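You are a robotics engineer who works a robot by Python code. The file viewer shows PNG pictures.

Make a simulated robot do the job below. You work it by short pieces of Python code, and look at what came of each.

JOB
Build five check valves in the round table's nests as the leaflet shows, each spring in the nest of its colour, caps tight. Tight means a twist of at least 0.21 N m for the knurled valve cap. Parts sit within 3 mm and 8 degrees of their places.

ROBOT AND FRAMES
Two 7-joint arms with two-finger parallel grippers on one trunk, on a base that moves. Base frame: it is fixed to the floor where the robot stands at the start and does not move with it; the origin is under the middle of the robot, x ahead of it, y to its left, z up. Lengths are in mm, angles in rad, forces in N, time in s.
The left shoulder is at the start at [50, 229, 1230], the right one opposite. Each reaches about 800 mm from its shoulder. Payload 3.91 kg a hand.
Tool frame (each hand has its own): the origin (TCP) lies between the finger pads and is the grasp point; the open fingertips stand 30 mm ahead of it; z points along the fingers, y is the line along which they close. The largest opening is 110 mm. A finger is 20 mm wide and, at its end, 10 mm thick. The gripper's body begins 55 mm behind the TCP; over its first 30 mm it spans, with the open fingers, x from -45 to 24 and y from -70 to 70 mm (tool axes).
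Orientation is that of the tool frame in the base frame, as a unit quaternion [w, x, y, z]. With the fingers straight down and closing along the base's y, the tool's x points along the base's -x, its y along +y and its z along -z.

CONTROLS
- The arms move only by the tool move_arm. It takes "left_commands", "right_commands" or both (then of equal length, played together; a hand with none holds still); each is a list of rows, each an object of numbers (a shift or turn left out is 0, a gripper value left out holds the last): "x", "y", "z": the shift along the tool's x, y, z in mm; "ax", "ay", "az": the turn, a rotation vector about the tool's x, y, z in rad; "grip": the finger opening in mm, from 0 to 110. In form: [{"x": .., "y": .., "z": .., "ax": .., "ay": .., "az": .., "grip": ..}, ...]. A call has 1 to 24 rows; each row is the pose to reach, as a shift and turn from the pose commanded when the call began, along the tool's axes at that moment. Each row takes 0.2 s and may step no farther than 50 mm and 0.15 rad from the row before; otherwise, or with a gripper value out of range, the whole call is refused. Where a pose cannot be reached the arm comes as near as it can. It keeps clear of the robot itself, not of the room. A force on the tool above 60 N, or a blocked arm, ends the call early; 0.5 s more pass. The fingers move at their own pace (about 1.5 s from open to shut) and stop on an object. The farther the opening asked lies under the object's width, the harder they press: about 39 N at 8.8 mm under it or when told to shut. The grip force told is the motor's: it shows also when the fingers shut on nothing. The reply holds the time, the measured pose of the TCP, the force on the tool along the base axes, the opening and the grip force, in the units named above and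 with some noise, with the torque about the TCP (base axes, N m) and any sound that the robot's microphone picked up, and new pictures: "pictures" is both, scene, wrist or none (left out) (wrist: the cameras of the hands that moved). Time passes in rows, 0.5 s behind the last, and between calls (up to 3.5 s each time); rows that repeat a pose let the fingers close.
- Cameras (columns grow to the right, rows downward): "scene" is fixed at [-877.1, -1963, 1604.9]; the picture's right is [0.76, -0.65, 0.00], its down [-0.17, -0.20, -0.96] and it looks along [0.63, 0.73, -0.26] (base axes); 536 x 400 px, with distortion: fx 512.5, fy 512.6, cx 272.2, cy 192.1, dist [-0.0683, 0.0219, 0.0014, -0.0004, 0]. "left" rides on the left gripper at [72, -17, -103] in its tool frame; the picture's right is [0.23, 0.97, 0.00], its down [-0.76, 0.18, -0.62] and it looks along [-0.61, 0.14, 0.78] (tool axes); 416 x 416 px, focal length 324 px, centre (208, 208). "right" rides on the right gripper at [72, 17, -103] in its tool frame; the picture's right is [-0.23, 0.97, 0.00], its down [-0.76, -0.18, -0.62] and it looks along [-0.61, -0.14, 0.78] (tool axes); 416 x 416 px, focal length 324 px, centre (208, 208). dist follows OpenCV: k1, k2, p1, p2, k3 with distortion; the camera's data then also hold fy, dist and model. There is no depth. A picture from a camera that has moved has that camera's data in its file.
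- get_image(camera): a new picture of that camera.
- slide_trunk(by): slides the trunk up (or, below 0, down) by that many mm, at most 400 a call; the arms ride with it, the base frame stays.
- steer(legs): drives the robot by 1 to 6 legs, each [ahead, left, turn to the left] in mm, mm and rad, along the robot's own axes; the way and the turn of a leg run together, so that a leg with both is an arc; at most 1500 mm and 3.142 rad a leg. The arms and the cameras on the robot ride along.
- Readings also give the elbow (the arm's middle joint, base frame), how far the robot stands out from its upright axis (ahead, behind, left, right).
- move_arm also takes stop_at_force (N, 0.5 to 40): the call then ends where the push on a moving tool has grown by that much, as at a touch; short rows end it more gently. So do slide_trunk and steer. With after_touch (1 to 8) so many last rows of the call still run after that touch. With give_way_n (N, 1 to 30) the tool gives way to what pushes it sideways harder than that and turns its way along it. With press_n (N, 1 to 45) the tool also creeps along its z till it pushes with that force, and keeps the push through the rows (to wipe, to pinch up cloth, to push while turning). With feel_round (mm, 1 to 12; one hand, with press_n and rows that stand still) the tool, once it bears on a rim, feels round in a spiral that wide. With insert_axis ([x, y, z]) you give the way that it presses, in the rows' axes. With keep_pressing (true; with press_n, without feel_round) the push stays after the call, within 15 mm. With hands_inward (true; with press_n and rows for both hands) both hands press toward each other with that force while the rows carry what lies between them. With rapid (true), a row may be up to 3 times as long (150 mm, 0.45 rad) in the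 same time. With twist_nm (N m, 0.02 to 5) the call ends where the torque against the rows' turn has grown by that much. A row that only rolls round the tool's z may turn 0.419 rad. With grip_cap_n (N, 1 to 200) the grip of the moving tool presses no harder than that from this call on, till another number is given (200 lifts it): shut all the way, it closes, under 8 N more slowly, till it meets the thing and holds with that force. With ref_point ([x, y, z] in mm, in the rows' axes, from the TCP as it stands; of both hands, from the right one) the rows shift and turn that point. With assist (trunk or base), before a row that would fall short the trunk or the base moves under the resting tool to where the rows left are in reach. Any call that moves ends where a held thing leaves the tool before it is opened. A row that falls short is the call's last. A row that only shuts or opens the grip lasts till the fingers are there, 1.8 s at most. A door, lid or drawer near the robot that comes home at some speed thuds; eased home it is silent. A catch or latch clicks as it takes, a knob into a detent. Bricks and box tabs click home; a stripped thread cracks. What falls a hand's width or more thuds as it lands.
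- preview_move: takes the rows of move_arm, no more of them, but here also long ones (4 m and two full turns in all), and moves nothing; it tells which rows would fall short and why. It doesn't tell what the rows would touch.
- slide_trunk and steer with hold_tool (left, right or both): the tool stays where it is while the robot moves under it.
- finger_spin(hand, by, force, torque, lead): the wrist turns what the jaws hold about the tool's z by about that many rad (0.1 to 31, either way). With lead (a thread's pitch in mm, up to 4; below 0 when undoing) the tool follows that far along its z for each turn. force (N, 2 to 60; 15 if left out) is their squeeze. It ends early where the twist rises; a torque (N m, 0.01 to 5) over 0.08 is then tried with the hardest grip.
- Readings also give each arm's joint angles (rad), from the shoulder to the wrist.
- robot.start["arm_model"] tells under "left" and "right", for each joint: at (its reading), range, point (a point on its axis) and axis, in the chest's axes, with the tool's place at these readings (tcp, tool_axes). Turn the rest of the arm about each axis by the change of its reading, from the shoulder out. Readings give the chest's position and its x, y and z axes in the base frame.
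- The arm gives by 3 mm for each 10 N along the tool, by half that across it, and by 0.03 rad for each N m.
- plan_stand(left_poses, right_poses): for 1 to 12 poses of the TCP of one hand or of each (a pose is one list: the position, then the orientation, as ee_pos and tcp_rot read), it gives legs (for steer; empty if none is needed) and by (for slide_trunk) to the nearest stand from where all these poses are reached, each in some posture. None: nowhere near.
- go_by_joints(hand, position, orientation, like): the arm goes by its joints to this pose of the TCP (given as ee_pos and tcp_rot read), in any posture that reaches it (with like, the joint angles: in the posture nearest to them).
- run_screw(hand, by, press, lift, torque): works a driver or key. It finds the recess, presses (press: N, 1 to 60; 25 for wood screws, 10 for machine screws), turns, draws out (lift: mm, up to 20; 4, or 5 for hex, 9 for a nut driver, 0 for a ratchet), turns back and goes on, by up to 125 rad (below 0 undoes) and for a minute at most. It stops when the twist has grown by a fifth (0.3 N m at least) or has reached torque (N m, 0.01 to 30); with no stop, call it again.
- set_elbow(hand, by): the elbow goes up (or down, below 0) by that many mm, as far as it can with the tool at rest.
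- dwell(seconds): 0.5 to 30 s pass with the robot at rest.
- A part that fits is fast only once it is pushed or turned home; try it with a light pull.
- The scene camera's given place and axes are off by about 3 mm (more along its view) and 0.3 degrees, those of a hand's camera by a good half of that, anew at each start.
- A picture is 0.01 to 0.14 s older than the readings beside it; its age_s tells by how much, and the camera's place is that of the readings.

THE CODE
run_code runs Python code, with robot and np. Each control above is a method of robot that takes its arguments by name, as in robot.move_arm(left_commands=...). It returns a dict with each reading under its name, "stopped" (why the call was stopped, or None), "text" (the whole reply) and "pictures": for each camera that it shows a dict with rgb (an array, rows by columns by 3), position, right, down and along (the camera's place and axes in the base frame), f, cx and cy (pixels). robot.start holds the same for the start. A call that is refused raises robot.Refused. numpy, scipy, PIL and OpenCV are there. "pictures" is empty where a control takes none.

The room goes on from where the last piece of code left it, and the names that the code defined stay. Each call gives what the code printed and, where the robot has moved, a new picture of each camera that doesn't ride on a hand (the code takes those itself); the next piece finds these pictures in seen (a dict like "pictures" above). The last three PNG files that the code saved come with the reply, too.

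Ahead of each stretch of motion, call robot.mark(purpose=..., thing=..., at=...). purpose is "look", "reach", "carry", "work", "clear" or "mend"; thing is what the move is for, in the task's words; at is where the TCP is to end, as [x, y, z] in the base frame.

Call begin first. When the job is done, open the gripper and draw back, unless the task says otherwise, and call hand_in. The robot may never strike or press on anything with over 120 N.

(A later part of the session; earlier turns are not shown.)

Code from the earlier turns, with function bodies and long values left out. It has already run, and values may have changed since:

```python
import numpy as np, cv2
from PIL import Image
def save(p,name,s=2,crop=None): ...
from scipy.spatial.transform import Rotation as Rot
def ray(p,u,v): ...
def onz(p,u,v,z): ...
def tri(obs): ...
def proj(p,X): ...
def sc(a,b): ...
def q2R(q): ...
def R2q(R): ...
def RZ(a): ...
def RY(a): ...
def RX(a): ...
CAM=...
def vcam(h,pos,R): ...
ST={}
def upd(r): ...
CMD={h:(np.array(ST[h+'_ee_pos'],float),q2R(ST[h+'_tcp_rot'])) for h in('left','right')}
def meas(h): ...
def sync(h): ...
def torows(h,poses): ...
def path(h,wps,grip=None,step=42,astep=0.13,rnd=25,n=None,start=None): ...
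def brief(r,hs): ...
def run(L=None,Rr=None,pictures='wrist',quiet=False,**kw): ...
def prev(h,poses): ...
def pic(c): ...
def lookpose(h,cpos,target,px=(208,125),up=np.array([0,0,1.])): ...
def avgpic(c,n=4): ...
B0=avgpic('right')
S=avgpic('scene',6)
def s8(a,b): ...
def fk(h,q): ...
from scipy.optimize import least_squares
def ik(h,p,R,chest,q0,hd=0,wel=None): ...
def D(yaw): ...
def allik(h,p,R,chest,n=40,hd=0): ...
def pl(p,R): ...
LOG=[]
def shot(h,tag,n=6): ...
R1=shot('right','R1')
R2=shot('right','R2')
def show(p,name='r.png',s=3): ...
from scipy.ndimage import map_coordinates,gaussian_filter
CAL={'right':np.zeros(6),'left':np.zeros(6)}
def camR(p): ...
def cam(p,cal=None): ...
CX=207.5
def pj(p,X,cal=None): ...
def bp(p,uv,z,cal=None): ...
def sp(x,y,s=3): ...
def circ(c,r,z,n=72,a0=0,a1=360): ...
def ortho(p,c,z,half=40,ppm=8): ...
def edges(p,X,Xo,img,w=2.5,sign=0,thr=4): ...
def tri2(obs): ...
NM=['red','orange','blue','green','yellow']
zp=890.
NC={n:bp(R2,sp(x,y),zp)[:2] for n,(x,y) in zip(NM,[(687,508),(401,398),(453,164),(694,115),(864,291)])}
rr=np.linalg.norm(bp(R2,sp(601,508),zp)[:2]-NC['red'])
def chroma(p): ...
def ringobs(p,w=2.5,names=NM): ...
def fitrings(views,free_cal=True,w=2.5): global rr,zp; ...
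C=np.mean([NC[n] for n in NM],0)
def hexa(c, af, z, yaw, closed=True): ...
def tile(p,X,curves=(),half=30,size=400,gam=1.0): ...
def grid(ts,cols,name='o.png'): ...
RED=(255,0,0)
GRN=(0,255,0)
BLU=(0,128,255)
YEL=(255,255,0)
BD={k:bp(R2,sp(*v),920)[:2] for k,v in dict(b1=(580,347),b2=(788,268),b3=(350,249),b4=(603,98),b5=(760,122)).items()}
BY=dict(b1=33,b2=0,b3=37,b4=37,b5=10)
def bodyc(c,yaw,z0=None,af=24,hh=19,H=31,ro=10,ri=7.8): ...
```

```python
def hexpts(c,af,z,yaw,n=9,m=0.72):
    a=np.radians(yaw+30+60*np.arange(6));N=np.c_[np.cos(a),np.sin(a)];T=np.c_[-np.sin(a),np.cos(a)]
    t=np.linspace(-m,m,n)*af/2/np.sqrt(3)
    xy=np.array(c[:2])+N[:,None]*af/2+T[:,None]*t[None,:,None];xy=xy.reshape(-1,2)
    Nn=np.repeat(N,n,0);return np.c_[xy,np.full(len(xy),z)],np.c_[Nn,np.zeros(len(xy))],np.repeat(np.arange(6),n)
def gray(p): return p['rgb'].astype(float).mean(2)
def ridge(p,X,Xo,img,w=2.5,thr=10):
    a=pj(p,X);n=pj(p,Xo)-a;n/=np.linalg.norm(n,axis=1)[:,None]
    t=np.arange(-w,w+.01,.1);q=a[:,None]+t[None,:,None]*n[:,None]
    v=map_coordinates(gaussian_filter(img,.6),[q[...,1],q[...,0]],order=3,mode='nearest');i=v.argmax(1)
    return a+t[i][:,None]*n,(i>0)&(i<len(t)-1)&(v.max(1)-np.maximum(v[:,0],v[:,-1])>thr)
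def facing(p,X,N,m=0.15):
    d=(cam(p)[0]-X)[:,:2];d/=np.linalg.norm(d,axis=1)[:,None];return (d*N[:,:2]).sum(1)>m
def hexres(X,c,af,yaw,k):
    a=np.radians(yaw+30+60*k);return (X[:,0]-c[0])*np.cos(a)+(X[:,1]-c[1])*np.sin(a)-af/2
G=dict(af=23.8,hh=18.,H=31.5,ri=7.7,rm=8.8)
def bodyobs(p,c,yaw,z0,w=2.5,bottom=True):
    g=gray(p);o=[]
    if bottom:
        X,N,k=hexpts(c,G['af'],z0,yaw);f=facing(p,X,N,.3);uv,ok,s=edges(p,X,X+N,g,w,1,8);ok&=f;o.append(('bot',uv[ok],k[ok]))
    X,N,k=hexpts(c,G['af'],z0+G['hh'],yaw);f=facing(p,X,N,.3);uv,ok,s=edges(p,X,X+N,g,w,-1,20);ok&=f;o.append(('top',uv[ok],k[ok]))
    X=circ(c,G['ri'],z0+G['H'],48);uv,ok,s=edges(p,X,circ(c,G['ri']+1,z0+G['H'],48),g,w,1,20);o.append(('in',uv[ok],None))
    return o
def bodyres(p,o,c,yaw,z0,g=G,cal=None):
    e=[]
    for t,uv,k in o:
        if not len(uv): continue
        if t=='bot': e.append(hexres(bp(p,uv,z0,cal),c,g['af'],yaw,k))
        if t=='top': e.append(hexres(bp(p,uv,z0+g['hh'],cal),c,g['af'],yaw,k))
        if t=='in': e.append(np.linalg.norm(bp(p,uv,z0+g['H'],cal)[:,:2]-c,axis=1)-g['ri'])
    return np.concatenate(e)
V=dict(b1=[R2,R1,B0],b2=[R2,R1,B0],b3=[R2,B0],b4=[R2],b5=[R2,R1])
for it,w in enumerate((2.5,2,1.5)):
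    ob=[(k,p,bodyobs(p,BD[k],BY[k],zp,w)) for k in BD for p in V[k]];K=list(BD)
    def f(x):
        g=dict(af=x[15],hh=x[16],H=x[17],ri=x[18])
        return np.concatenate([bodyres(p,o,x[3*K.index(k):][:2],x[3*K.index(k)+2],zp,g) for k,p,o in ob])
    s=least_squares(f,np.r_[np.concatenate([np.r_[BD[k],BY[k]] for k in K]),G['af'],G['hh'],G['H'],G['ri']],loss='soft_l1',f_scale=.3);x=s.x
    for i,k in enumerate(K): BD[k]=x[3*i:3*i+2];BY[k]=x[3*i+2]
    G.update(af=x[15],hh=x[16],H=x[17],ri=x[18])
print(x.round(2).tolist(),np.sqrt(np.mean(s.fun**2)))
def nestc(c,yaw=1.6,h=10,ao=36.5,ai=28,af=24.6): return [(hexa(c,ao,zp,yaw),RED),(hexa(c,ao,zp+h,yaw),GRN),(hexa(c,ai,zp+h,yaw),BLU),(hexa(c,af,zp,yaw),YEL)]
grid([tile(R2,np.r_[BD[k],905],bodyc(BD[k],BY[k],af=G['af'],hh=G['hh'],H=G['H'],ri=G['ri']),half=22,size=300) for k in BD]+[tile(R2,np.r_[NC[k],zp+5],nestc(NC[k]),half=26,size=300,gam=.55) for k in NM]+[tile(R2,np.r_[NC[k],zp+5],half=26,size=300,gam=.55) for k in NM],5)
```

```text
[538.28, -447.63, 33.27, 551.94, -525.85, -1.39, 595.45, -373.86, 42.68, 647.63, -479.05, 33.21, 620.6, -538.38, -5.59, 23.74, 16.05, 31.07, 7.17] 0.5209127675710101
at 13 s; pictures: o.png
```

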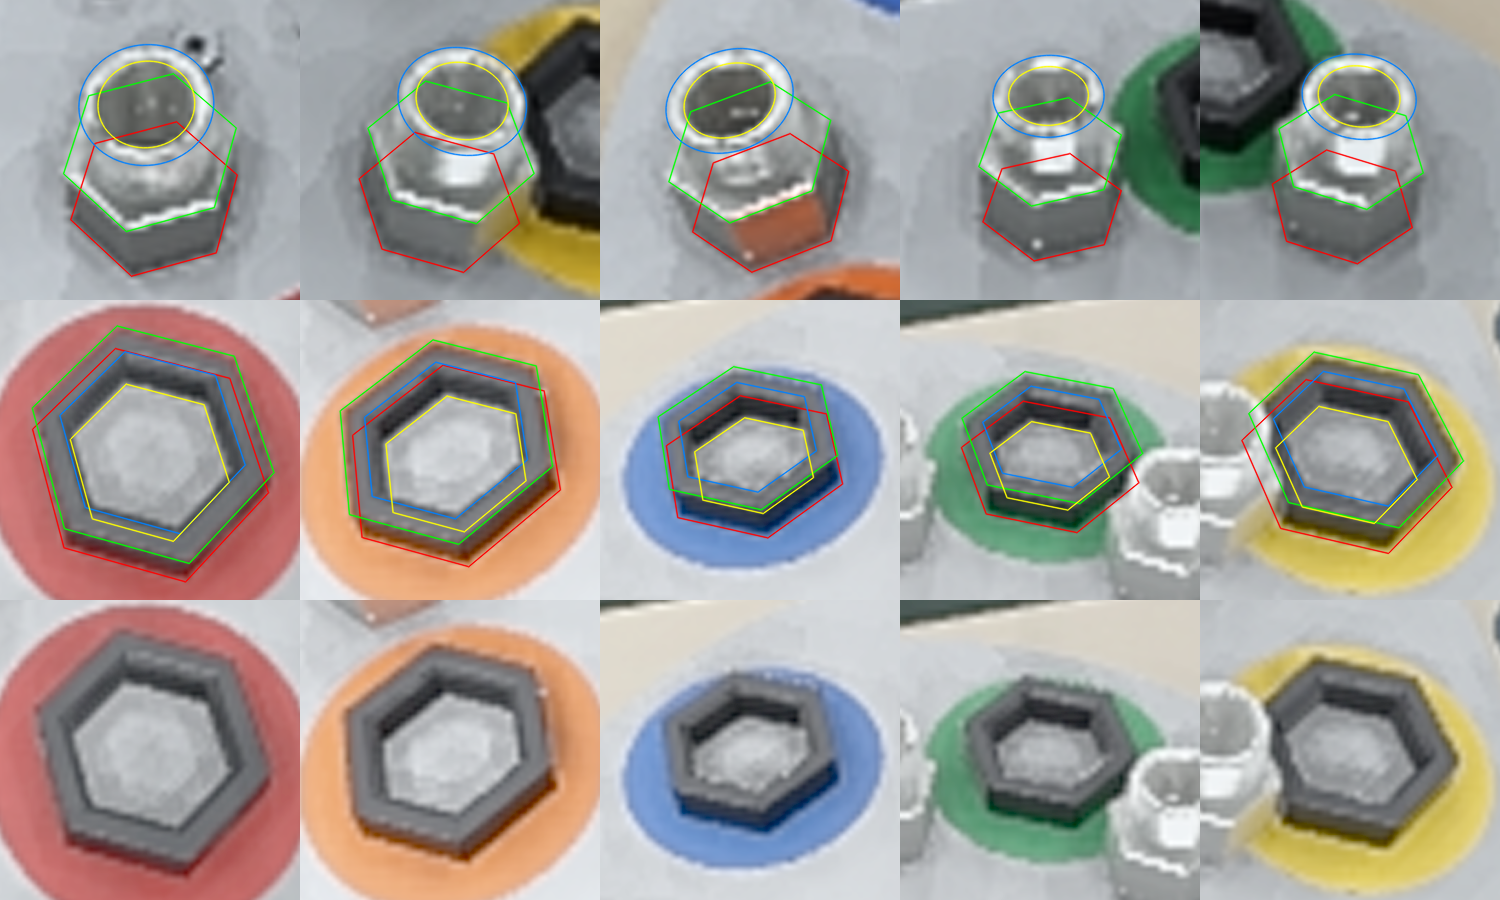

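```python
MN={}
for h in CAM:
    M=np.array([CAM[h]['right'],CAM[h]['down'],CAM[h]['along']]).T;U,_,Vt=np.linalg.svd(M);MN[h]=U@Vt
OFF={'right':np.array([73.1,16.6,-103.6]),'left':np.array([73.1,-16.6,-103.6])}
def toolpose(p):
    R=camR(p)@MN[p['hand']].T;return np.array(p['position'])-R@OFF[p['hand']],R
def yawof(R): return np.degrees(np.arctan2(-R[0,1],R[1,1]))
def rep(p):
    t,R=toolpose(p);print('cam-derived tcp',t.round(2).tolist(),'z',(R[:,2]*1000).round(1)[:2].tolist(),'yaw %.2f'%yawof(R),'| minus reading',(t-p['tcp'][0]).round(1).tolist(),'| minus cmd',(t-p['cmd'][0]).round(2).tolist())
rep(R2)
tgt=np.r_[BD['b1'],965.]
robot.mark(purpose='reach',thing='valve body',at=[*BD['b1'],930.])
run(Rr=path('right',[(tgt+[-8,0,35],D(-24)),(tgt,D(-26.7))],grip=42),pictures='none')
R3=shot('right','R3');rep(R3);show(R3)
```

```text
cam-derived tcp [454.99, -444.83, 1109.96] z [1.5, 2.9] yaw 0.14 | minus reading [-0.0, 0.6, 0.2] | minus cmd [-0.01, 0.17, -0.04]
right pos [ 538.1 -446.3  965.4] zaxis [-0.003, -0.003, -1.0] yaw -26.6 F [0.1, 0.2, 0.1] T [-0.01, 0.01, 0.03] w 41.4 gf 0.0
  | right joints allow a turn about the tool's z of: [4.363, -1.571]
cam-derived tcp [539.33, -446.58, 964.47] z [-1.5, -3.3] yaw -26.66 | minus reading [1.2, -0.3, -0.9] | minus cmd [1.04, 1.05, -0.53]
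at 15 s; pictures: scene, r.png
```

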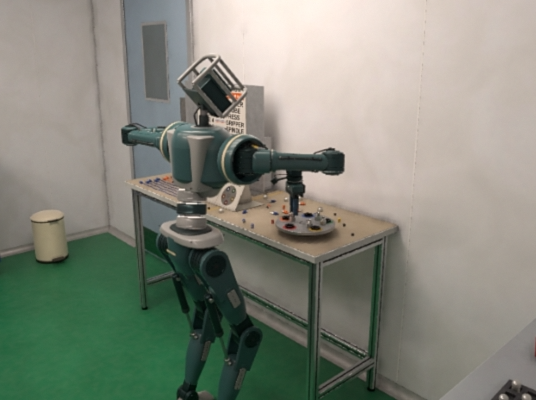

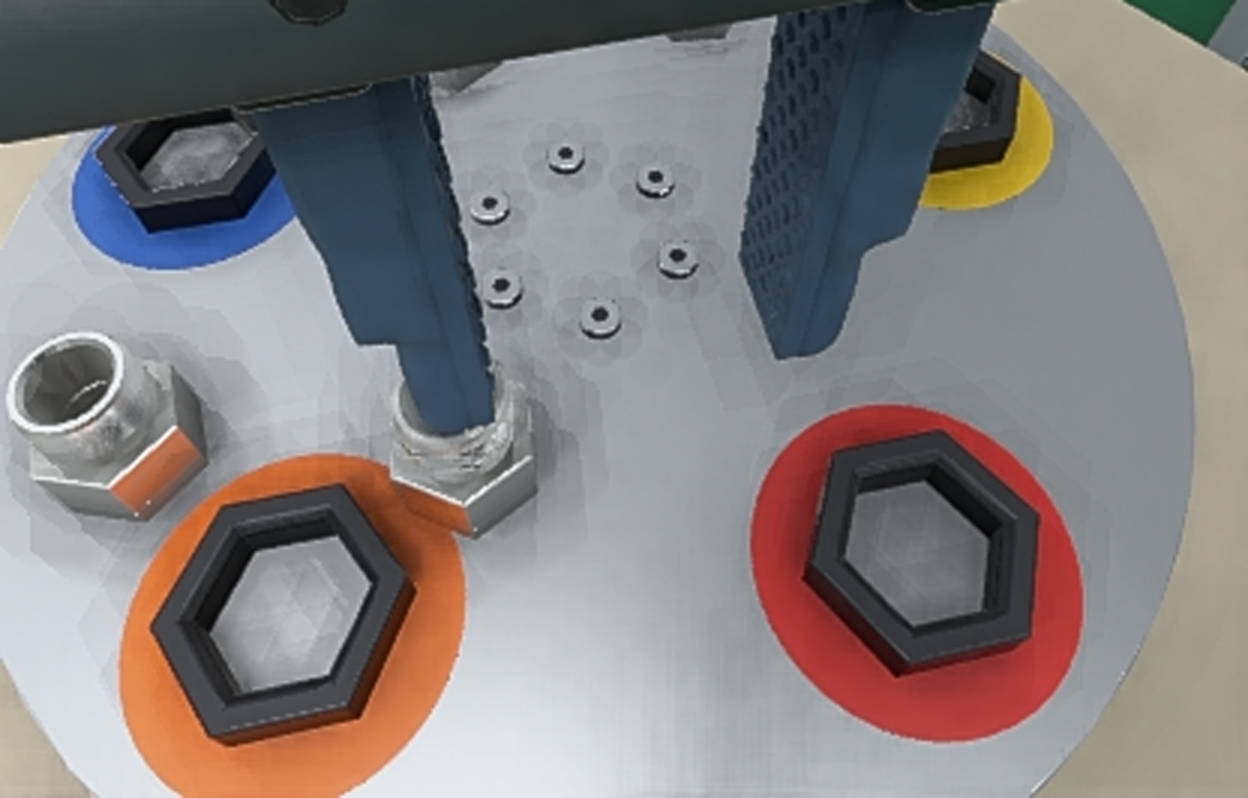

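```python
def over(p,curves,name='r.png',s=3):
    im=cv2.resize(np.ascontiguousarray(p['rgb'][::-1,::-1][150:]),None,fx=s,fy=s,interpolation=cv2.INTER_CUBIC)
    for X,col in curves:
        uv=pj(p,X);q=np.c_[(415-uv[:,0]+.5)*s-.5,(265-uv[:,1]+.5)*s-.5]
        cv2.polylines(im,[(q*16).astype(np.int32)],True,col,1,cv2.LINE_AA,4)
    Image.fromarray(im).save(name)
cur=[(circ(NC[n],rr,zp),GRN) for n in NM]+[c for k in BD for c in bodyc(BD[k],BY[k])]+[(circ(C,125,zp),YEL)]
over(R3,cur)
S2=avgpic('scene',6);save(np.vstack([S['rgb'][195:250,265:345],S2['rgb'][195:250,265:345]]),'s.png',9)
```

```text
at 15 s; pictures: r.png, s.png
```

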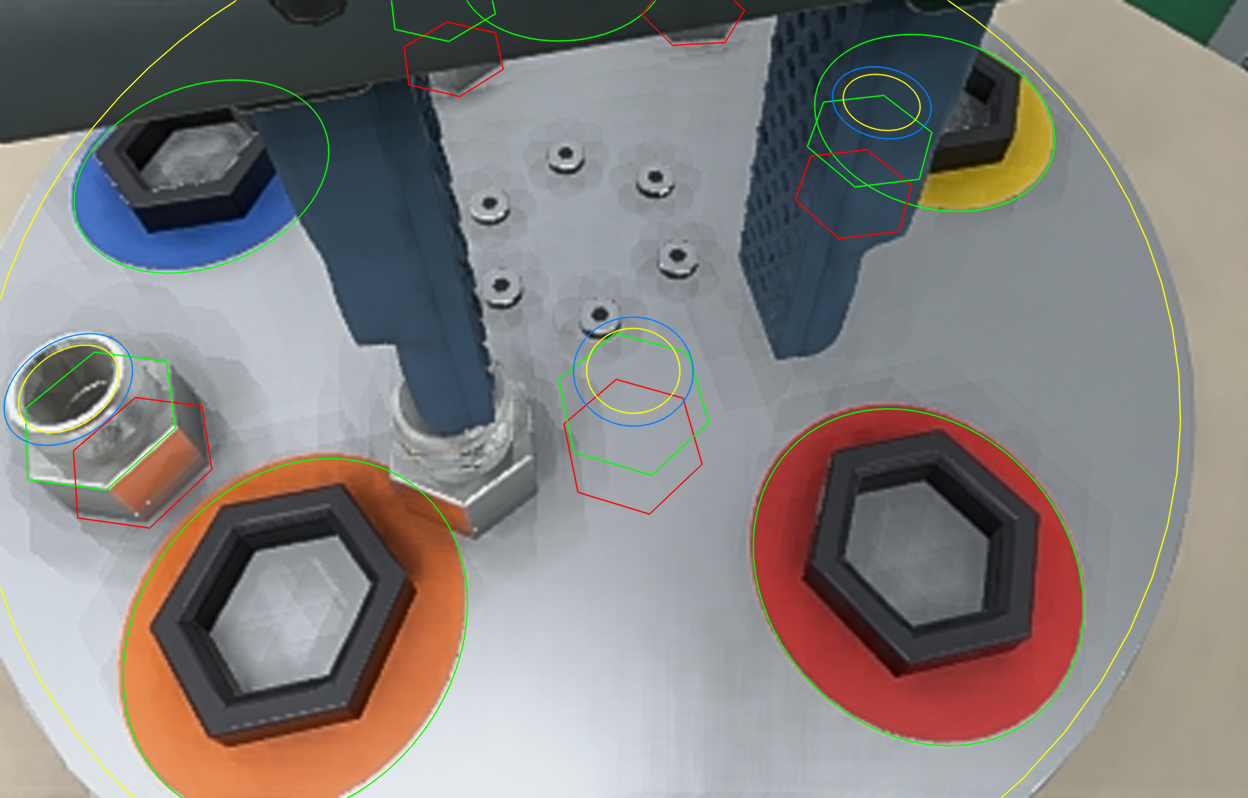

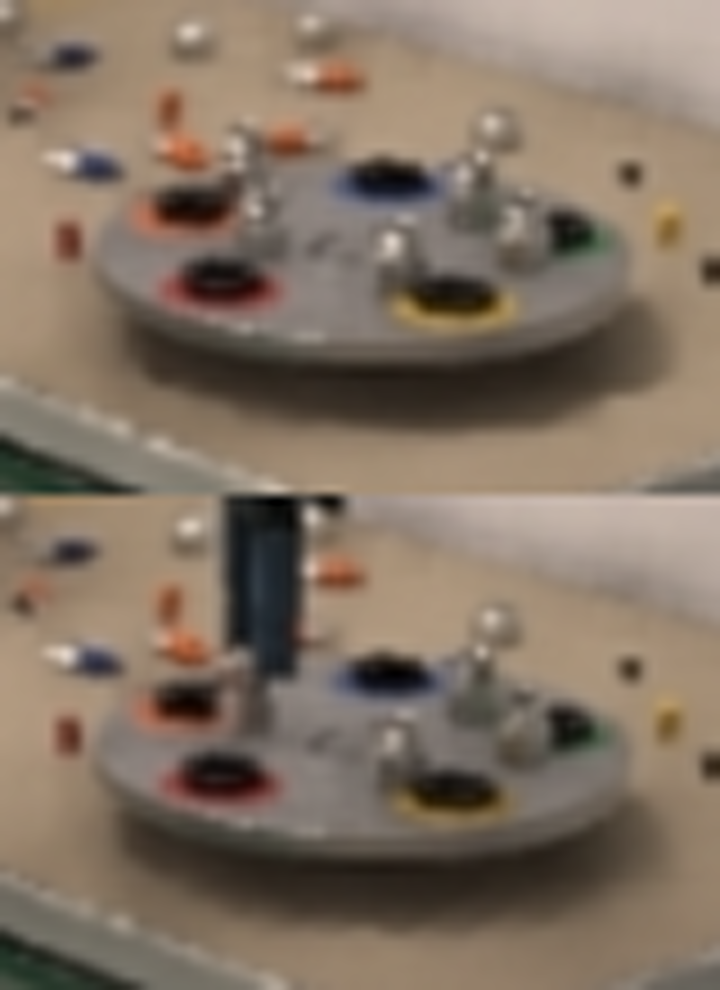

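```python
def tool2w(p,X):
    t,R=toolpose(p);return t+np.asarray(X,float)@R.T
obs=[(R2,110,-1,1,(985,313)),(R2,110,-1,-1,(934,220)),(R2,110,1,1,(257,472)),(R2,110,1,-1,(257,355)),(R3,41.4,-1,1,(778,358)),(R3,41.4,-1,-1,(740,262)),(R3,41.4,1,1,(495,424))]
def f(x): return np.concatenate([pj(p,tool2w(p,[x[0]+sx*x[3],x[1]+sy*(w/2+x[4]),x[2]]))-sp(*uv) for p,w,sy,sx,uv in obs])
s=least_squares(f,[0,0,30,10,0]);print(s.x.round(2).tolist(),s.fun)
c=bp(R3,sp(470,536),zp);print('near vertex',c)
BD['b1']=c[:2]+13.7*np.array([np.cos(np.radians(-22)),np.sin(np.radians(-22))]);BY['b1']=-22
grid([tile(R3,np.r_[BD['b1'],905],bodyc(BD['b1'],BY['b1'],hh=17),half=45,size=600),tile(R3,np.r_[BD['b1'],905],half=45,size=600)],2)
print(BD['b1'])
```

```text
[0.93, 0.13, 31.65, 9.41, 1.17] [ 0.3 -0.6 -0.1 -0.1  0.1 -0.2  0.1 -0.5  0.1 -0.5 -0.4  0.9 -0.1  1.1]
near vertex [ 543.6 -413.8  888.9]
[ 556.3 -418.9]
at 15 s; pictures: o.png
```

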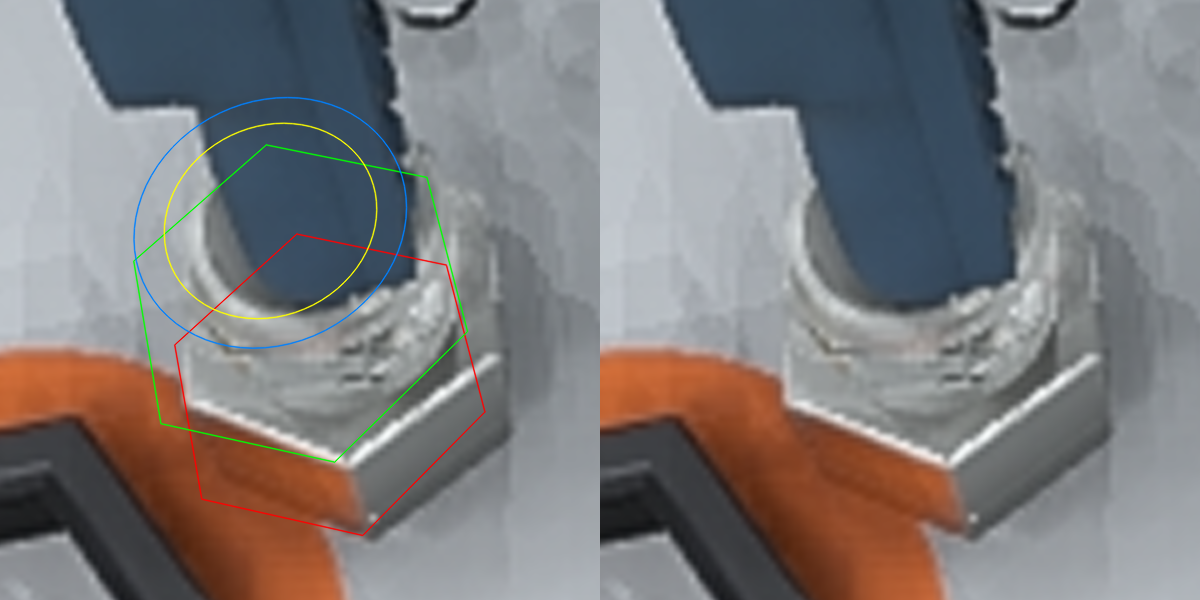

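```python
BY['b1']=-34.;BD['b1']=c[:2]+13.7*np.array([np.cos(np.radians(-34)),np.sin(np.radians(-34))])
z0=zp;G['hh']=16.4
for w in(4,2.5,1.5):
    o=bodyobs(R3,BD['b1'],BY['b1'],zp,w)[:2]
    s=least_squares(lambda x:bodyres(R3,o,x[:2],x[2],zp),np.r_[BD['b1'],BY['b1']],loss='soft_l1',f_scale=.3);BD['b1']=s.x[:2];BY['b1']=s.x[2]
print(s.x,np.sqrt(np.mean(s.fun**2)))
for w in(3,2,1.5): fitrings([B0,R1,R2,R3],w=w)
grid([tile(R3,np.r_[BD['b1'],905],bodyc(BD['b1'],BY['b1'],hh=17),half=45,size=600),tile(R3,np.r_[BD['b3'],905],bodyc(BD['b3'],BY['b3'],hh=17),half=45,size=600),tile(R3,np.r_[NC['red'],zp+5],nestc(NC['red'],h=9.5,ao=35,af=25),half=55,size=600,gam=.6),tile(R3,np.r_[NC['orange'],zp+5],nestc(NC['orange'],h=9.5,ao=35,af=25),half=55,size=600,gam=.6)],2)
```

```text
[ 554.2 -421.3  -31.2] 0.09783638094725287
zp 889.58 rr 28.89 [0.25, 0.17, 0.19] rms 0.35 980 {'red': [490.24, -472.8], 'orange': [551.56, -383.33], 'blue': [655.44, -413.88], 'green': [658.29, -522.61], 'yellow': [556.17, -558.75]}
zp 889.60 rr 28.89 [0.25, 0.17, 0.19] rms 0.34 998 {'red': [490.25, -472.78], 'orange': [551.57, -383.33], 'blue': [655.44, -413.86], 'green': [658.31, -522.6], 'yellow': [556.17, -558.7]}
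zp 889.58 rr 28.89 [0.26, 0.17, 0.19] rms 0.32 1013 {'red': [490.25, -472.78], 'orange': [551.57, -383.31], 'blue': [655.45, -413.85], 'green': [658.31, -522.56], 'yellow': [556.18, -558.7]}
at 15 s; pictures: o.png
```

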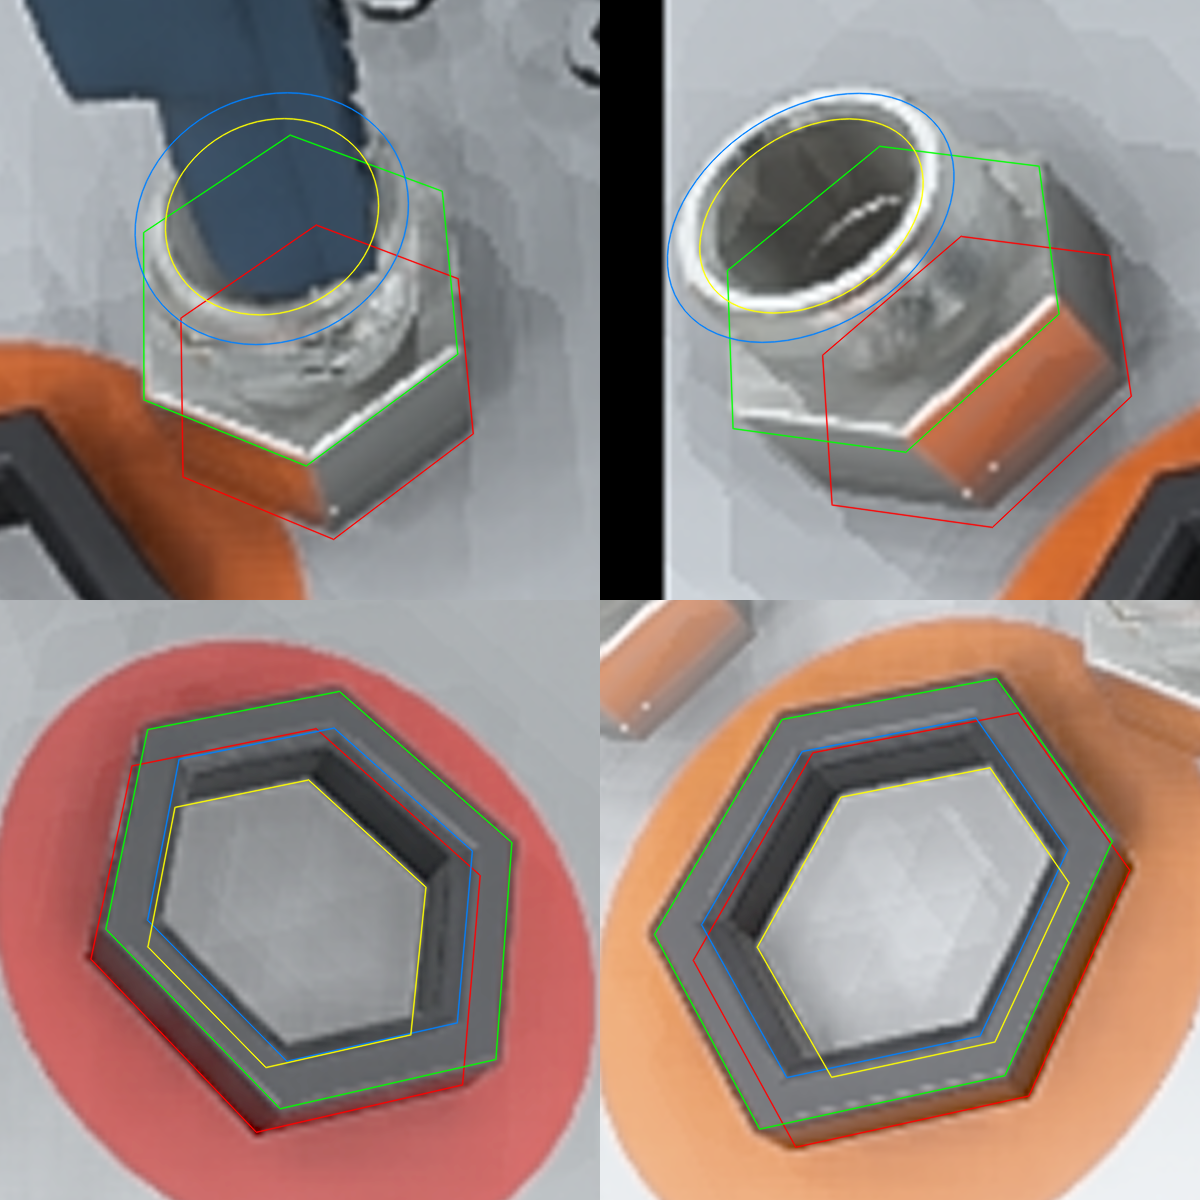

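```python
TIP={'right':np.array([0.9,0.1,31.5]),'left':np.array([0.9,0.,31.5])}
def look(h,tag,n=6):
    p=shot(h,tag,n);rep(p);CMD[h]=toolpose(p);return p
def tipof(p): return tool2w(p,TIP[p['hand']])
def TP(h,tip,yaw,off=None):
    R=D(yaw);return (np.array(tip,float)-R@(TIP[h] if off is None else off),R)
def fitbody(p,k,ws=(4,2.5,1.5),z0=None,parts=slice(0,3)):
    z0=zp if z0 is None else z0
    for w in ws:
        o=bodyobs(p,BD[k],BY[k],z0,w)[parts]
        s=least_squares(lambda x:bodyres(p,o,x[:2],x[2],z0),np.r_[BD[k],BY[k]],loss='soft_l1',f_scale=.3);BD[k]=s.x[:2];BY[k]=s.x[2]
    print(k,s.x.round(2).tolist(),'rms %.2f'%np.sqrt(np.mean(s.fun**2)),[len(a[1]) for a in o])
G.update(ri=7.4,H=31.3)
fitbody(R3,'b1',parts=slice(0,2));fitbody(R3,'b3')
CMD['right']=toolpose(R3)
robot.mark(purpose='reach',thing='valve body',at=[*BD['b1'],932.])
run(Rr=path('right',[TP('right',[*BD['b1'],930],BY['b1'])],grip=36),pictures='none')
R4=look('right','b1hover');fitbody(R4,'b1');print(tipof(R4))
over(R4,bodyc(BD['b1'],BY['b1'],hh=17)+[(circ(NC[n],rr,zp),GRN) for n in NM])
```

```text
b1 [554.35, -421.5, -31.33] rms 0.08 [18, 18]
b3 [596.68, -374.33, 42.4] rms 0.34 [27, 27, 42]
right pos [ 554.5 -421.8  962.5] zaxis [0.0, 0.0, -1.0] yaw -31.2 F [0.9, -0.3, 0.0] T [0.02, 0.01, 0.0] w 35.7 gf 0.0
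  | right joints allow a turn about the tool's z of: [4.189, -1.745]
cam-derived tcp [555.83, -421.91, 963.12] z [0.7, -1.6] yaw -31.28 | minus reading [1.3, -0.1, 0.6] | minus cmd [0.76, 0.15, 1.62]
b1 [555.35, -421.22, -31.21] rms 0.28 [18, 18, 39]
[ 555.1 -421.4  931.6]
at 16 s; pictures: scene, r.png
```

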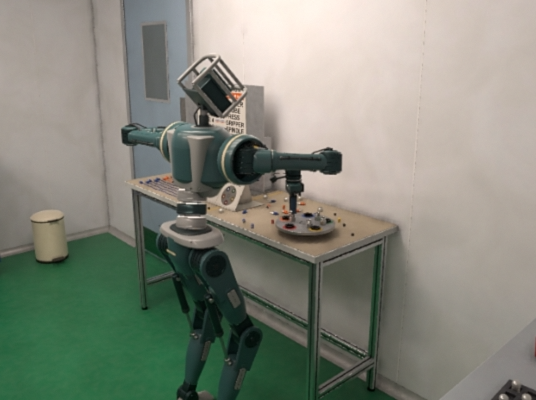

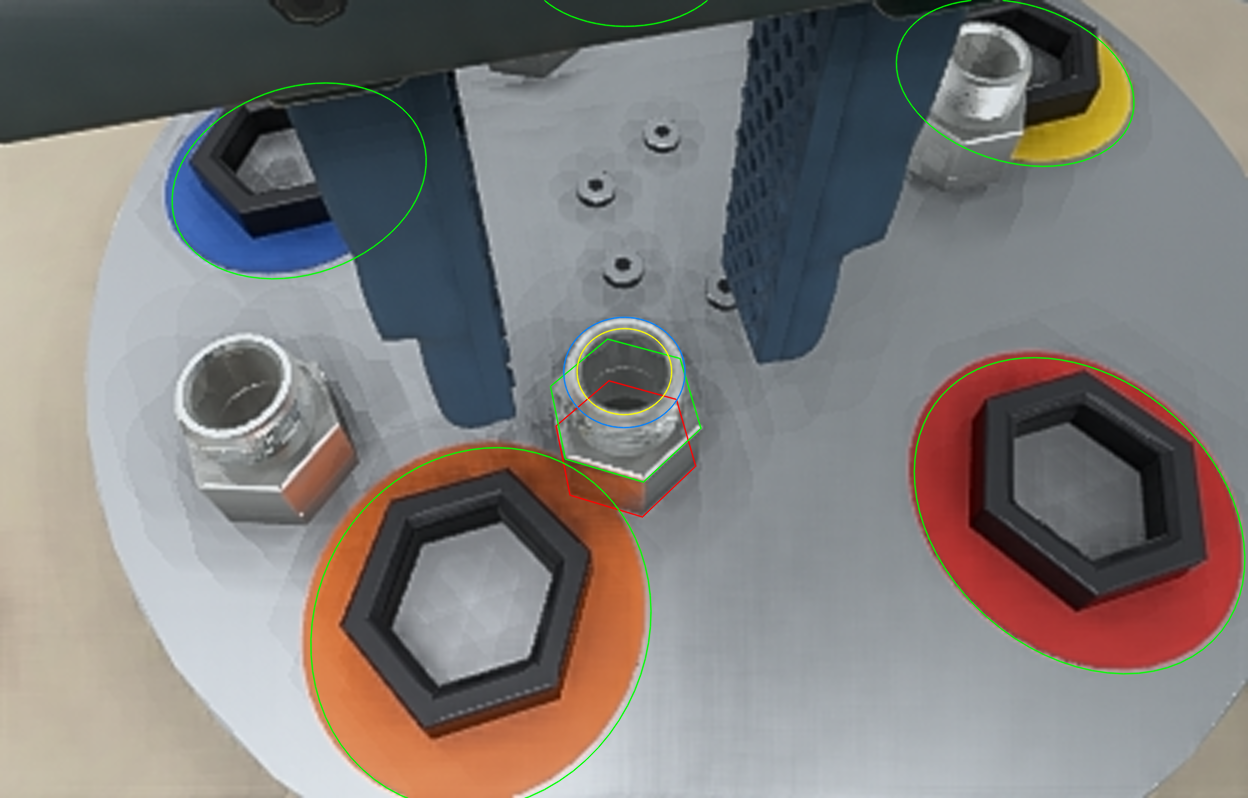

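```python
def locate(p,rot=False,ws=(4,2.5,1.5),verbose=True,apply=False):
    q=dict(p);x=np.zeros(6)
    def mk(x):
        q=dict(p);q['position']=p['position']+x[:3];Rr=Rot.from_rotvec(x[3:]).as_matrix()
        for k in('right','down','along'): q[k]=Rr@p[k]
        return q
    for w in ws:
        obs=ringobs(mk(x),w)
        def f(x):
            q=mk(x);return np.r_[np.concatenate([np.linalg.norm(bp(q,uv,zp)[:,:2]-NC[n],axis=1)-rr for _,n,uv in obs]),x[3:]*(100 if rot else 1e4),x[:3]*.05]
        s=least_squares(f,x,loss='soft_l1',f_scale=.2,x_scale=[1,1,1,.004,.004,.004]);x=s.x
    if verbose: print(p['tag'],'shift',x[:3].round(2).tolist(),'rot mrad',(x[3:]*1000).round(1).tolist(),'rms %.2f'%np.sqrt(np.mean(s.fun**2)),[(n,len(uv)) for _,n,uv in obs])
    return mk(x)
for p in(B0,R1,R2,R3,R4):
    locate(p);locate(p,True);t,R=toolpose(p);print('   reading-cam',(p['tcp'][0]-t).round(2).tolist(),(Rot.from_matrix(p['tcp'][1]@R.T).as_rotvec()*1000).round(1).tolist())
```

```text
start shift [-0.75, 0.33, 0.68] rot mrad [-0.0, 0.0, -0.0] rms 0.32 [('red', 73), ('orange', 70), ('blue', 21), ('yellow', 11)]
start shift [0.95, 2.78, 1.93] rot mrad [-2.7, 3.6, -3.7] rms 0.31 [('red', 74), ('orange', 70), ('blue', 21), ('yellow', 11)]
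   reading-cam [-0.29, 1.03, 0.28] [-0.6, 1.8, -0.2]
R1 shift [-0.03, 0.11, -0.14] rot mrad [0.0, 0.0, 0.0] rms 0.31 [('red', 90), ('orange', 38), ('green', 48), ('yellow', 77)]
R1 shift [1.18, -1.2, 0.24] rot mrad [2.4, 2.7, 1.3] rms 0.31 [('red', 90), ('orange', 38), ('green', 47), ('yellow', 77)]
   reading-cam [0.3, -0.16, -0.23] [0.4, 0.7, 2.8]
R2 shift [0.26, -0.11, 0.0] rot mrad [-0.0, -0.0, -0.0] rms 0.26 [('red', 90), ('orange', 88), ('blue', 76), ('green', 35), ('yellow', 55)]
R2 shift [0.11, 0.56, -0.13] rot mrad [-1.7, -0.5, -0.5] rms 0.26 [('red', 90), ('orange', 89), ('blue', 76), ('green', 35), ('yellow', 54)]
   reading-cam [0.01, -0.57, -0.16] [-0.9, -0.5, 1.6]
R3 shift [-0.07, 0.0, -0.13] rot mrad [-0.0, -0.0, 0.0] rms 0.15 [('red', 90), ('orange', 70), ('blue', 42), ('yellow', 32)]
R3 shift [-0.24, 0.14, -0.25] rot mrad [-0.9, -0.8, 0.5] rms 0.14 [('red', 90), ('orange', 70), ('blue', 42), ('yellow', 32)]
   reading-cam [-1.23, 0.28, 0.93] [-0.1, 1.4, 1.0]
b1hover shift [-1.01, -0.55, -1.52] rot mrad [0.0, -0.0, -0.0] rms 0.11 [('red', 83), ('orange', 65), ('blue', 40), ('yellow', 23)]
b1hover shift [-0.88, -0.62, -1.44] rot mrad [0.5, 0.5, -0.5] rms 0.11 [('red', 83), ('orange', 64), ('blue', 40), ('yellow', 23)]
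   reading-cam [-1.33, 0.11, -0.62] [1.6, 0.7, 1.2]
at 16 s; pictures: none, as the robot has not moved
```

```python
def look(h,tag,n=6,rings=True,rot=False):
    p=shot(h,tag,n);p['raw']={k:p[k].copy() for k in('position','right','down','along')}
    t,R=toolpose(p);cp=CMD[h][0]
    p['position']=p['position']+0.75*(cp-t)      # the command is steadier than the reading
    if rings:
        q=locate(p,rot);p.update(q);t2,R=toolpose(p)
    else: t2=toolpose(p)[0]
    print(tag,'tip',tipof(p).round(2).tolist(),'yaw %.2f'%yawof(R),'tilt mrad',(R[:2,2]*1000).round(1).tolist(),'true-cmd',(t2-cp).round(2).tolist(),'camdata-cmd',(t-cp).round(1).tolist(),'read-cmd',(p['tcp'][0]-cp).round(1).tolist())
    CMD[h]=(t2,Rot.from_matrix(np.array([R,CMD[h][1]])).mean().as_matrix())
    return p
R4.update(locate(R4));CMD['right']=toolpose(R4);fitbody(R4,'b1');print(tipof(R4))
def line(h,tip,yaw,n,grip=None,off=None): return path(h,[TP(h,tip,yaw,off)],grip=grip,n=n)
GZ=11.5
r=run(Rr=line('right',[*BD['b1'],zp+GZ],BY['b1'],3),stop_at_force=5,pictures='none')
if not r['stopped']:
    run(Rr=[(*CMD['right'],17)],pictures='none')
    R5=look('right','b1grip');over(R5,bodyc(BD['b1'],BY['b1'],hh=17));fitbody(R5,'b1')
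```

```text
b1hover shift [-1.01, -0.55, -1.52] rot mrad [0.0, -0.0, -0.0] rms 0.11 [('red', 83), ('orange', 65), ('blue', 40), ('yellow', 23)]
b1 [553.99, -421.48, -31.28] rms 0.41 [18, 18, 46]
[ 554.1 -422.   930.1]
right pos [ 554.7 -421.8  934.2] zaxis [0.003, 0.003, -1.0] yaw -31.2 F [-0.4, -0.8, 0.0] T [0.03, 0.01, -0.03] w 35.7 gf 0.1
  | right joints allow a turn about the tool's z of: [4.538, -1.745]
right pos [ 554.7 -421.9  934.2] zaxis [0.003, 0.003, -1.0] yaw -31.2 F [-0.1, 0.0, -1.0] T [0.02, -0.01, 0.01] w 23.8 gf 27.4
  | right joints allow a turn about the tool's z of: [4.538, -1.745]
b1grip shift [-0.14, 0.55, 0.38] rot mrad [0.0, -0.0, -0.0] rms 0.13 [('red', 58), ('orange', 70), ('blue', 30), ('yellow', 24)]
b1grip tip [553.72, -420.82, 901.65] yaw -31.19 tilt mrad [1.5, 0.0] true-cmd [-0.32, 0.67, 0.58] camdata-cmd [-0.7, 0.5, 0.8] read-cmd [-0.0, 0.1, 1.6]
b1 [554.54, -421.08, -31.45] rms 0.38 [18, 18, 37]
at 18 s; pictures: scene, r.png
```

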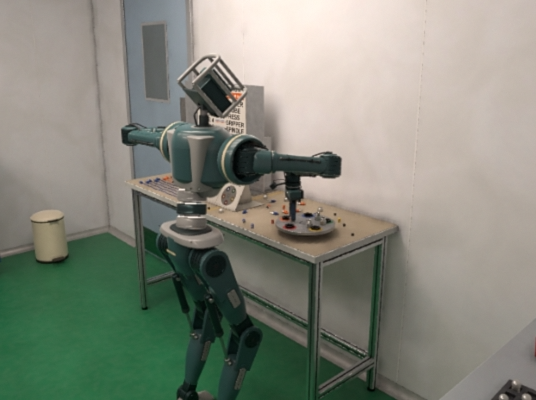

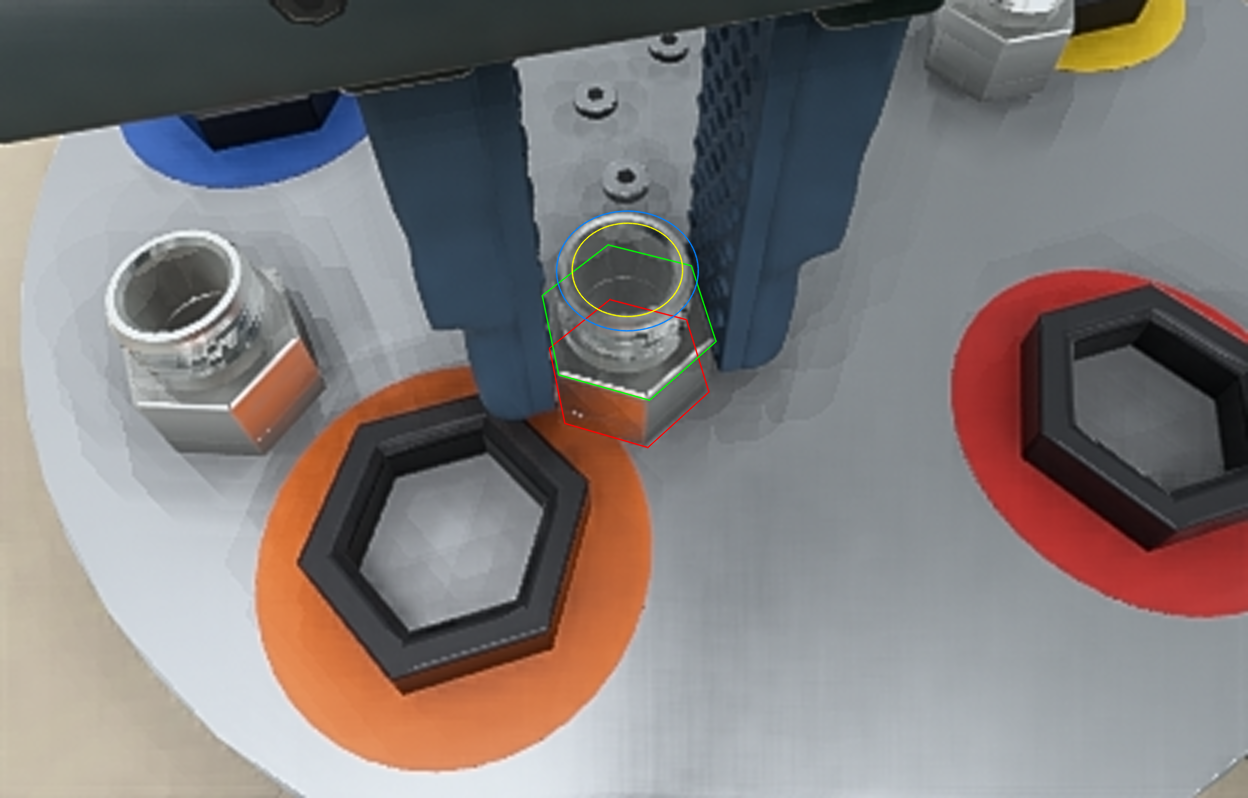

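```python
def w2tool(p,X):
    t,R=toolpose(p);return (np.asarray(X,float)-t)@R
fitbody(R5,'b1',parts=slice(0,2))
HELD={'right':w2tool(R5,[*BD['b1'],zp])};print(HELD)
# refine the neck's size
ob=[]
for p in(R4,R5):
    fitbody(p,'b1',parts=slice(0,2));ob.append((p,BD['b1'].copy(),bodyobs(p,BD['b1'],BY['b1'],zp,2.5)[2][1]))
    fitbody(p,'b3',parts=slice(0,2));ob.append((p,BD['b3'].copy(),bodyobs(p,BD['b3'],BY['b3'],zp,2.5)[2][1]))
s=least_squares(lambda x:np.concatenate([np.linalg.norm(bp(p,uv,zp+x[0])[:,:2]-c,axis=1)-x[1] for p,c,uv in ob]),[31.3,7.4],loss='soft_l1',f_scale=.15);print(s.x.round(2).tolist(),np.median(abs(s.fun)))
G.update(H=s.x[0],ri=s.x[1])
NY=1.6
def carry(h,wps,grip=None,**kw): return run(**{('L' if h=='left' else 'Rr'):path(h,wps,grip=grip)},pictures='none',**kw)
off=HELD['right']
robot.mark(purpose='carry',thing='valve body',at=[*NC['red'],932.])
carry('right',[TP('right',[*BD['b1'],zp+24],-31,off),TP('right',[*NC['red'],zp+24],NY,off),TP('right',[*NC['red'],zp+13],NY,off)])
R6=look('right','redhover');X=tool2w(R6,off);print(X,NC['red'])
over(R6,bodyc(X[:2],yawof(toolpose(R6)[1]),z0=X[2],hh=17,H=G['H'])+[(circ(NC[n],rr,zp),GRN) for n in NM]+nestc(NC['red'],h=9.5,ao=35,af=25)[1:3])
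```

```text
b1 [554.39, -421.28, -31.27] rms 0.15 [18, 18]
{'right': array([ 0.1,  0. , 43.6])}
b1 [554.01, -421.64, -31.25] rms 0.09 [18, 18]
b3 [596.27, -374.32, 42.8] rms 0.09 [18, 18]
b1 [554.39, -421.28, -31.28] rms 0.15 [18, 18]
b3 [596.46, -374.35, 42.7] rms 0.11 [18, 18]
[31.43, 7.91] 0.08865076743202227
right pos [ 490.3 -474.4  945.3] zaxis [-0.0, 0.002, -1.0] yaw 1.3 F [0.0, 0.5, 0.5] T [0.0, -0.01, 0.02] w 23.8 gf 23.0
  | right joints allow a turn about the tool's z of: [4.887, -1.222]
redhover shift [0.86, -0.92, -1.4] rot mrad [-0.0, 0.0, 0.0] rms 0.18 [('red', 52), ('orange', 46), ('yellow', 40)]
redhover tip [490.51, -474.06, 913.01] yaw 1.23 tilt mrad [-1.3, 3.0] true-cmd [1.1, -1.42, -1.65] camdata-cmd [1.0, -2.0, -1.0] read-cmd [-0.0, -1.6, -0.9]
[ 491.3 -474.1  900.9] [ 490.2 -472.8]
at 20 s; pictures: scene, r.png
```

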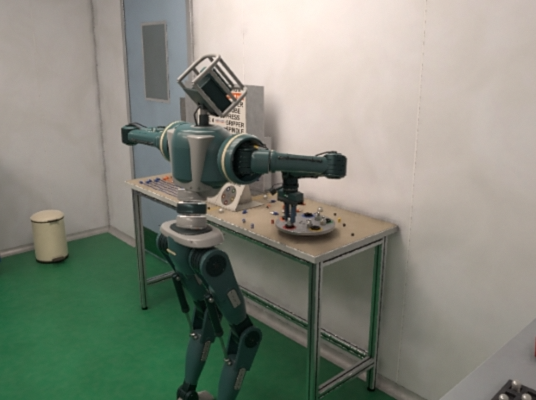

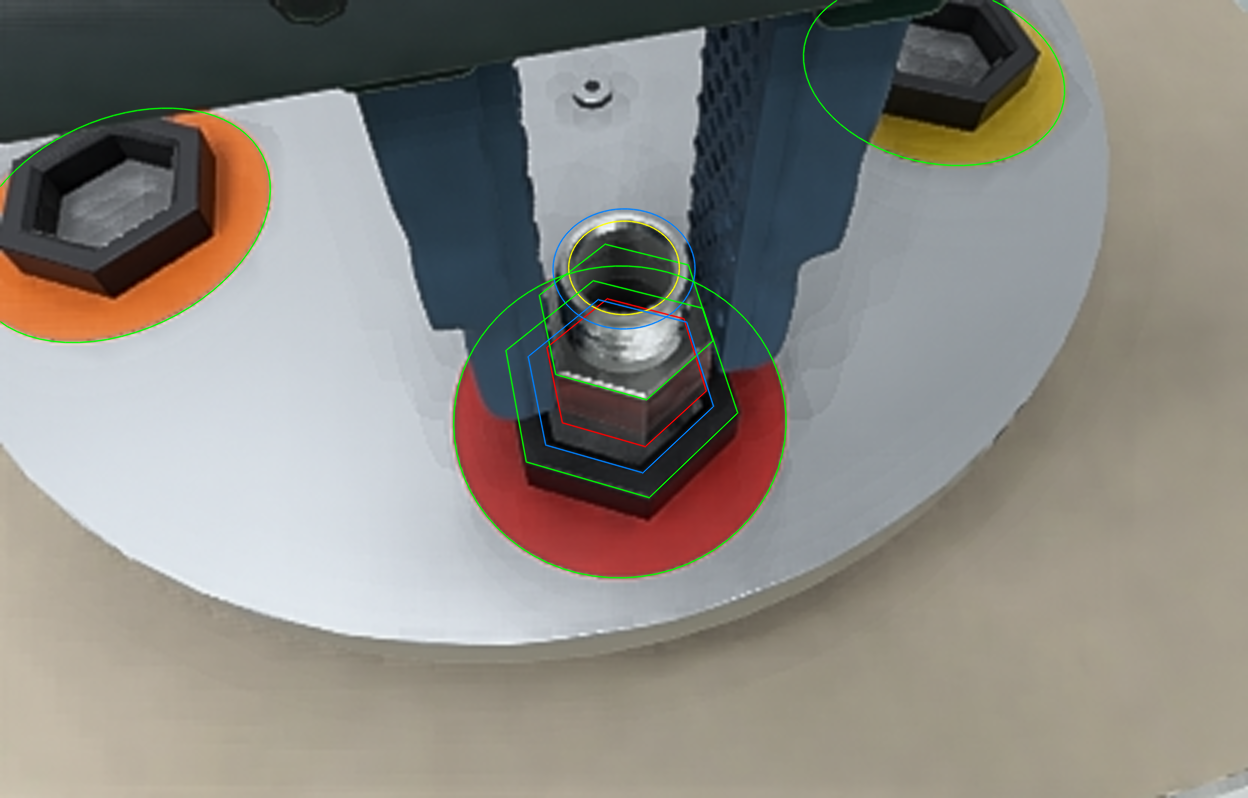

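```python
def seat_body(n,off):
    X=tool2w(LOG[-1],off)
    rows=[(*TP('right',[*NC[n],zp+10.5],NY,off),None)]+[(*TP('right',[*NC[n],zp+z],NY,off),None) for z in(6,2.5,0.5,-1.0)]
    r=run(Rr=rows,stop_at_force=5,pictures='none')
    p=look('right',n+'seat');X=tool2w(p,off);print('bottom',(X-[*NC[n],zp]).round(2).tolist());return p,X
R7,X=seat_body('red',off)
over(R7,bodyc(NC['red'],NY,hh=17,H=G['H'])+[(circ(NC[n],rr,zp),GRN) for n in NM])
```

```text
resync right 9.6
right pos [ 489.9 -471.8  941.7] zaxis [-0.0, 0.002, -1.0] yaw 1.8 F [0.8, -0.9, -0.3] T [-0.03, -0.04, 0.01] w 23.8 gf 23.4
STOPPED stopped in row 4 (right hand): the force on the tool changed by as much as was asked; the commanded pose now lies on the row's line, as far along as the tool got
  | right joints allow a turn about the tool's z of: [4.887, -1.222]
  | stopped in row 4 (right hand): the force on the tool changed by as much as was asked; the commanded pose now lies on the row's line, as far along as the tool got
redseat shift [-0.07, 0.06, 0.02] rot mrad [0.0, 0.0, 0.0] rms 0.17 [('red', 50), ('orange', 46), ('yellow', 39)]
redseat tip [489.0, -471.67, 910.29] yaw 1.75 tilt mrad [1.3, 2.1] true-cmd [-0.04, -0.0, 0.09] camdata-cmd [0.1, -0.2, 0.3] read-cmd [0.0, 0.0, 0.0]
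bottom [-0.43, 1.11, 8.63]
at 21 s; pictures: scene, r.png
```

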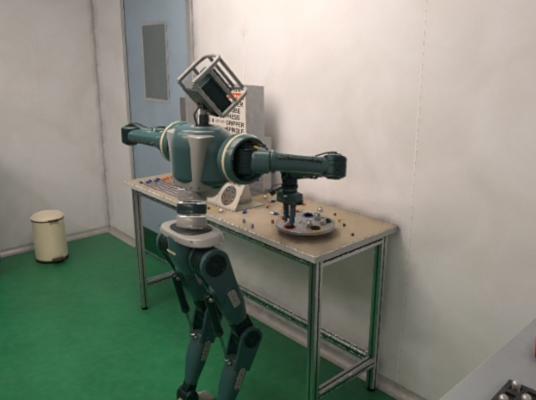

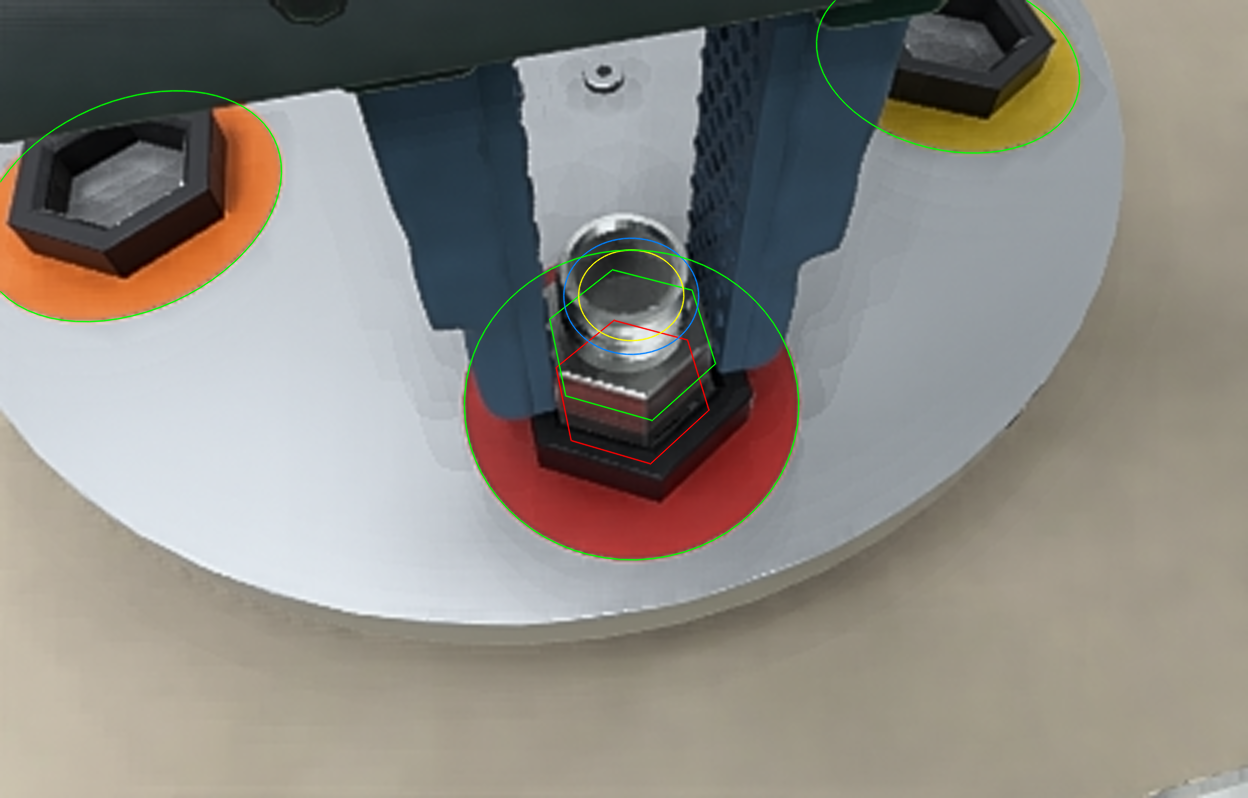

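```python
def probe(h,tag):
    p=shot(h,tag,4);q=locate(p,verbose=False);t=toolpose(q)[0];ref=CMD[h][0]
    print(ST['t'],'true',(t-ref).round(2).tolist(),'camdata',(toolpose(p)[0]-ref).round(2).tolist(),'read',(p['tcp'][0]-ref).round(2).tolist(),'chest',ST['chest position'],'age',p['age_s'],ST[h+'_joint angles']);LOG.pop()
probe('right','a')
for i in range(2):
    upd(robot.dwell(seconds=0.5));probe('right','a')
```

```text
21.1 true [0.0, 0.0, 0.0] camdata [0.15, -0.24, 0.18] read [0.04, 0.0, -0.09] chest [150.1, -329.5, 1230.2] age 0.041 [1.496, 0.766, -1.848, 2.187, -1.81, 1.333, -1.714]
21.6 true [0.02, 0.02, -0.01] camdata [0.19, -0.23, 0.13] read [0.04, 0.0, -0.09] chest [150.2, -329.5, 1230.3] age 0.049 [1.496, 0.766, -1.848, 2.187, -1.81, 1.333, -1.714]
22.1 true [-0.01, 0.01, 0.02] camdata [0.19, -0.32, 0.13] read [0.04, 0.0, -0.09] chest [150.2, -329.5, 1230.3] age 0.025 [1.496, 0.766, -1.848, 2.187, -1.81, 1.333, -1.714]
at 22 s; pictures: scene
```

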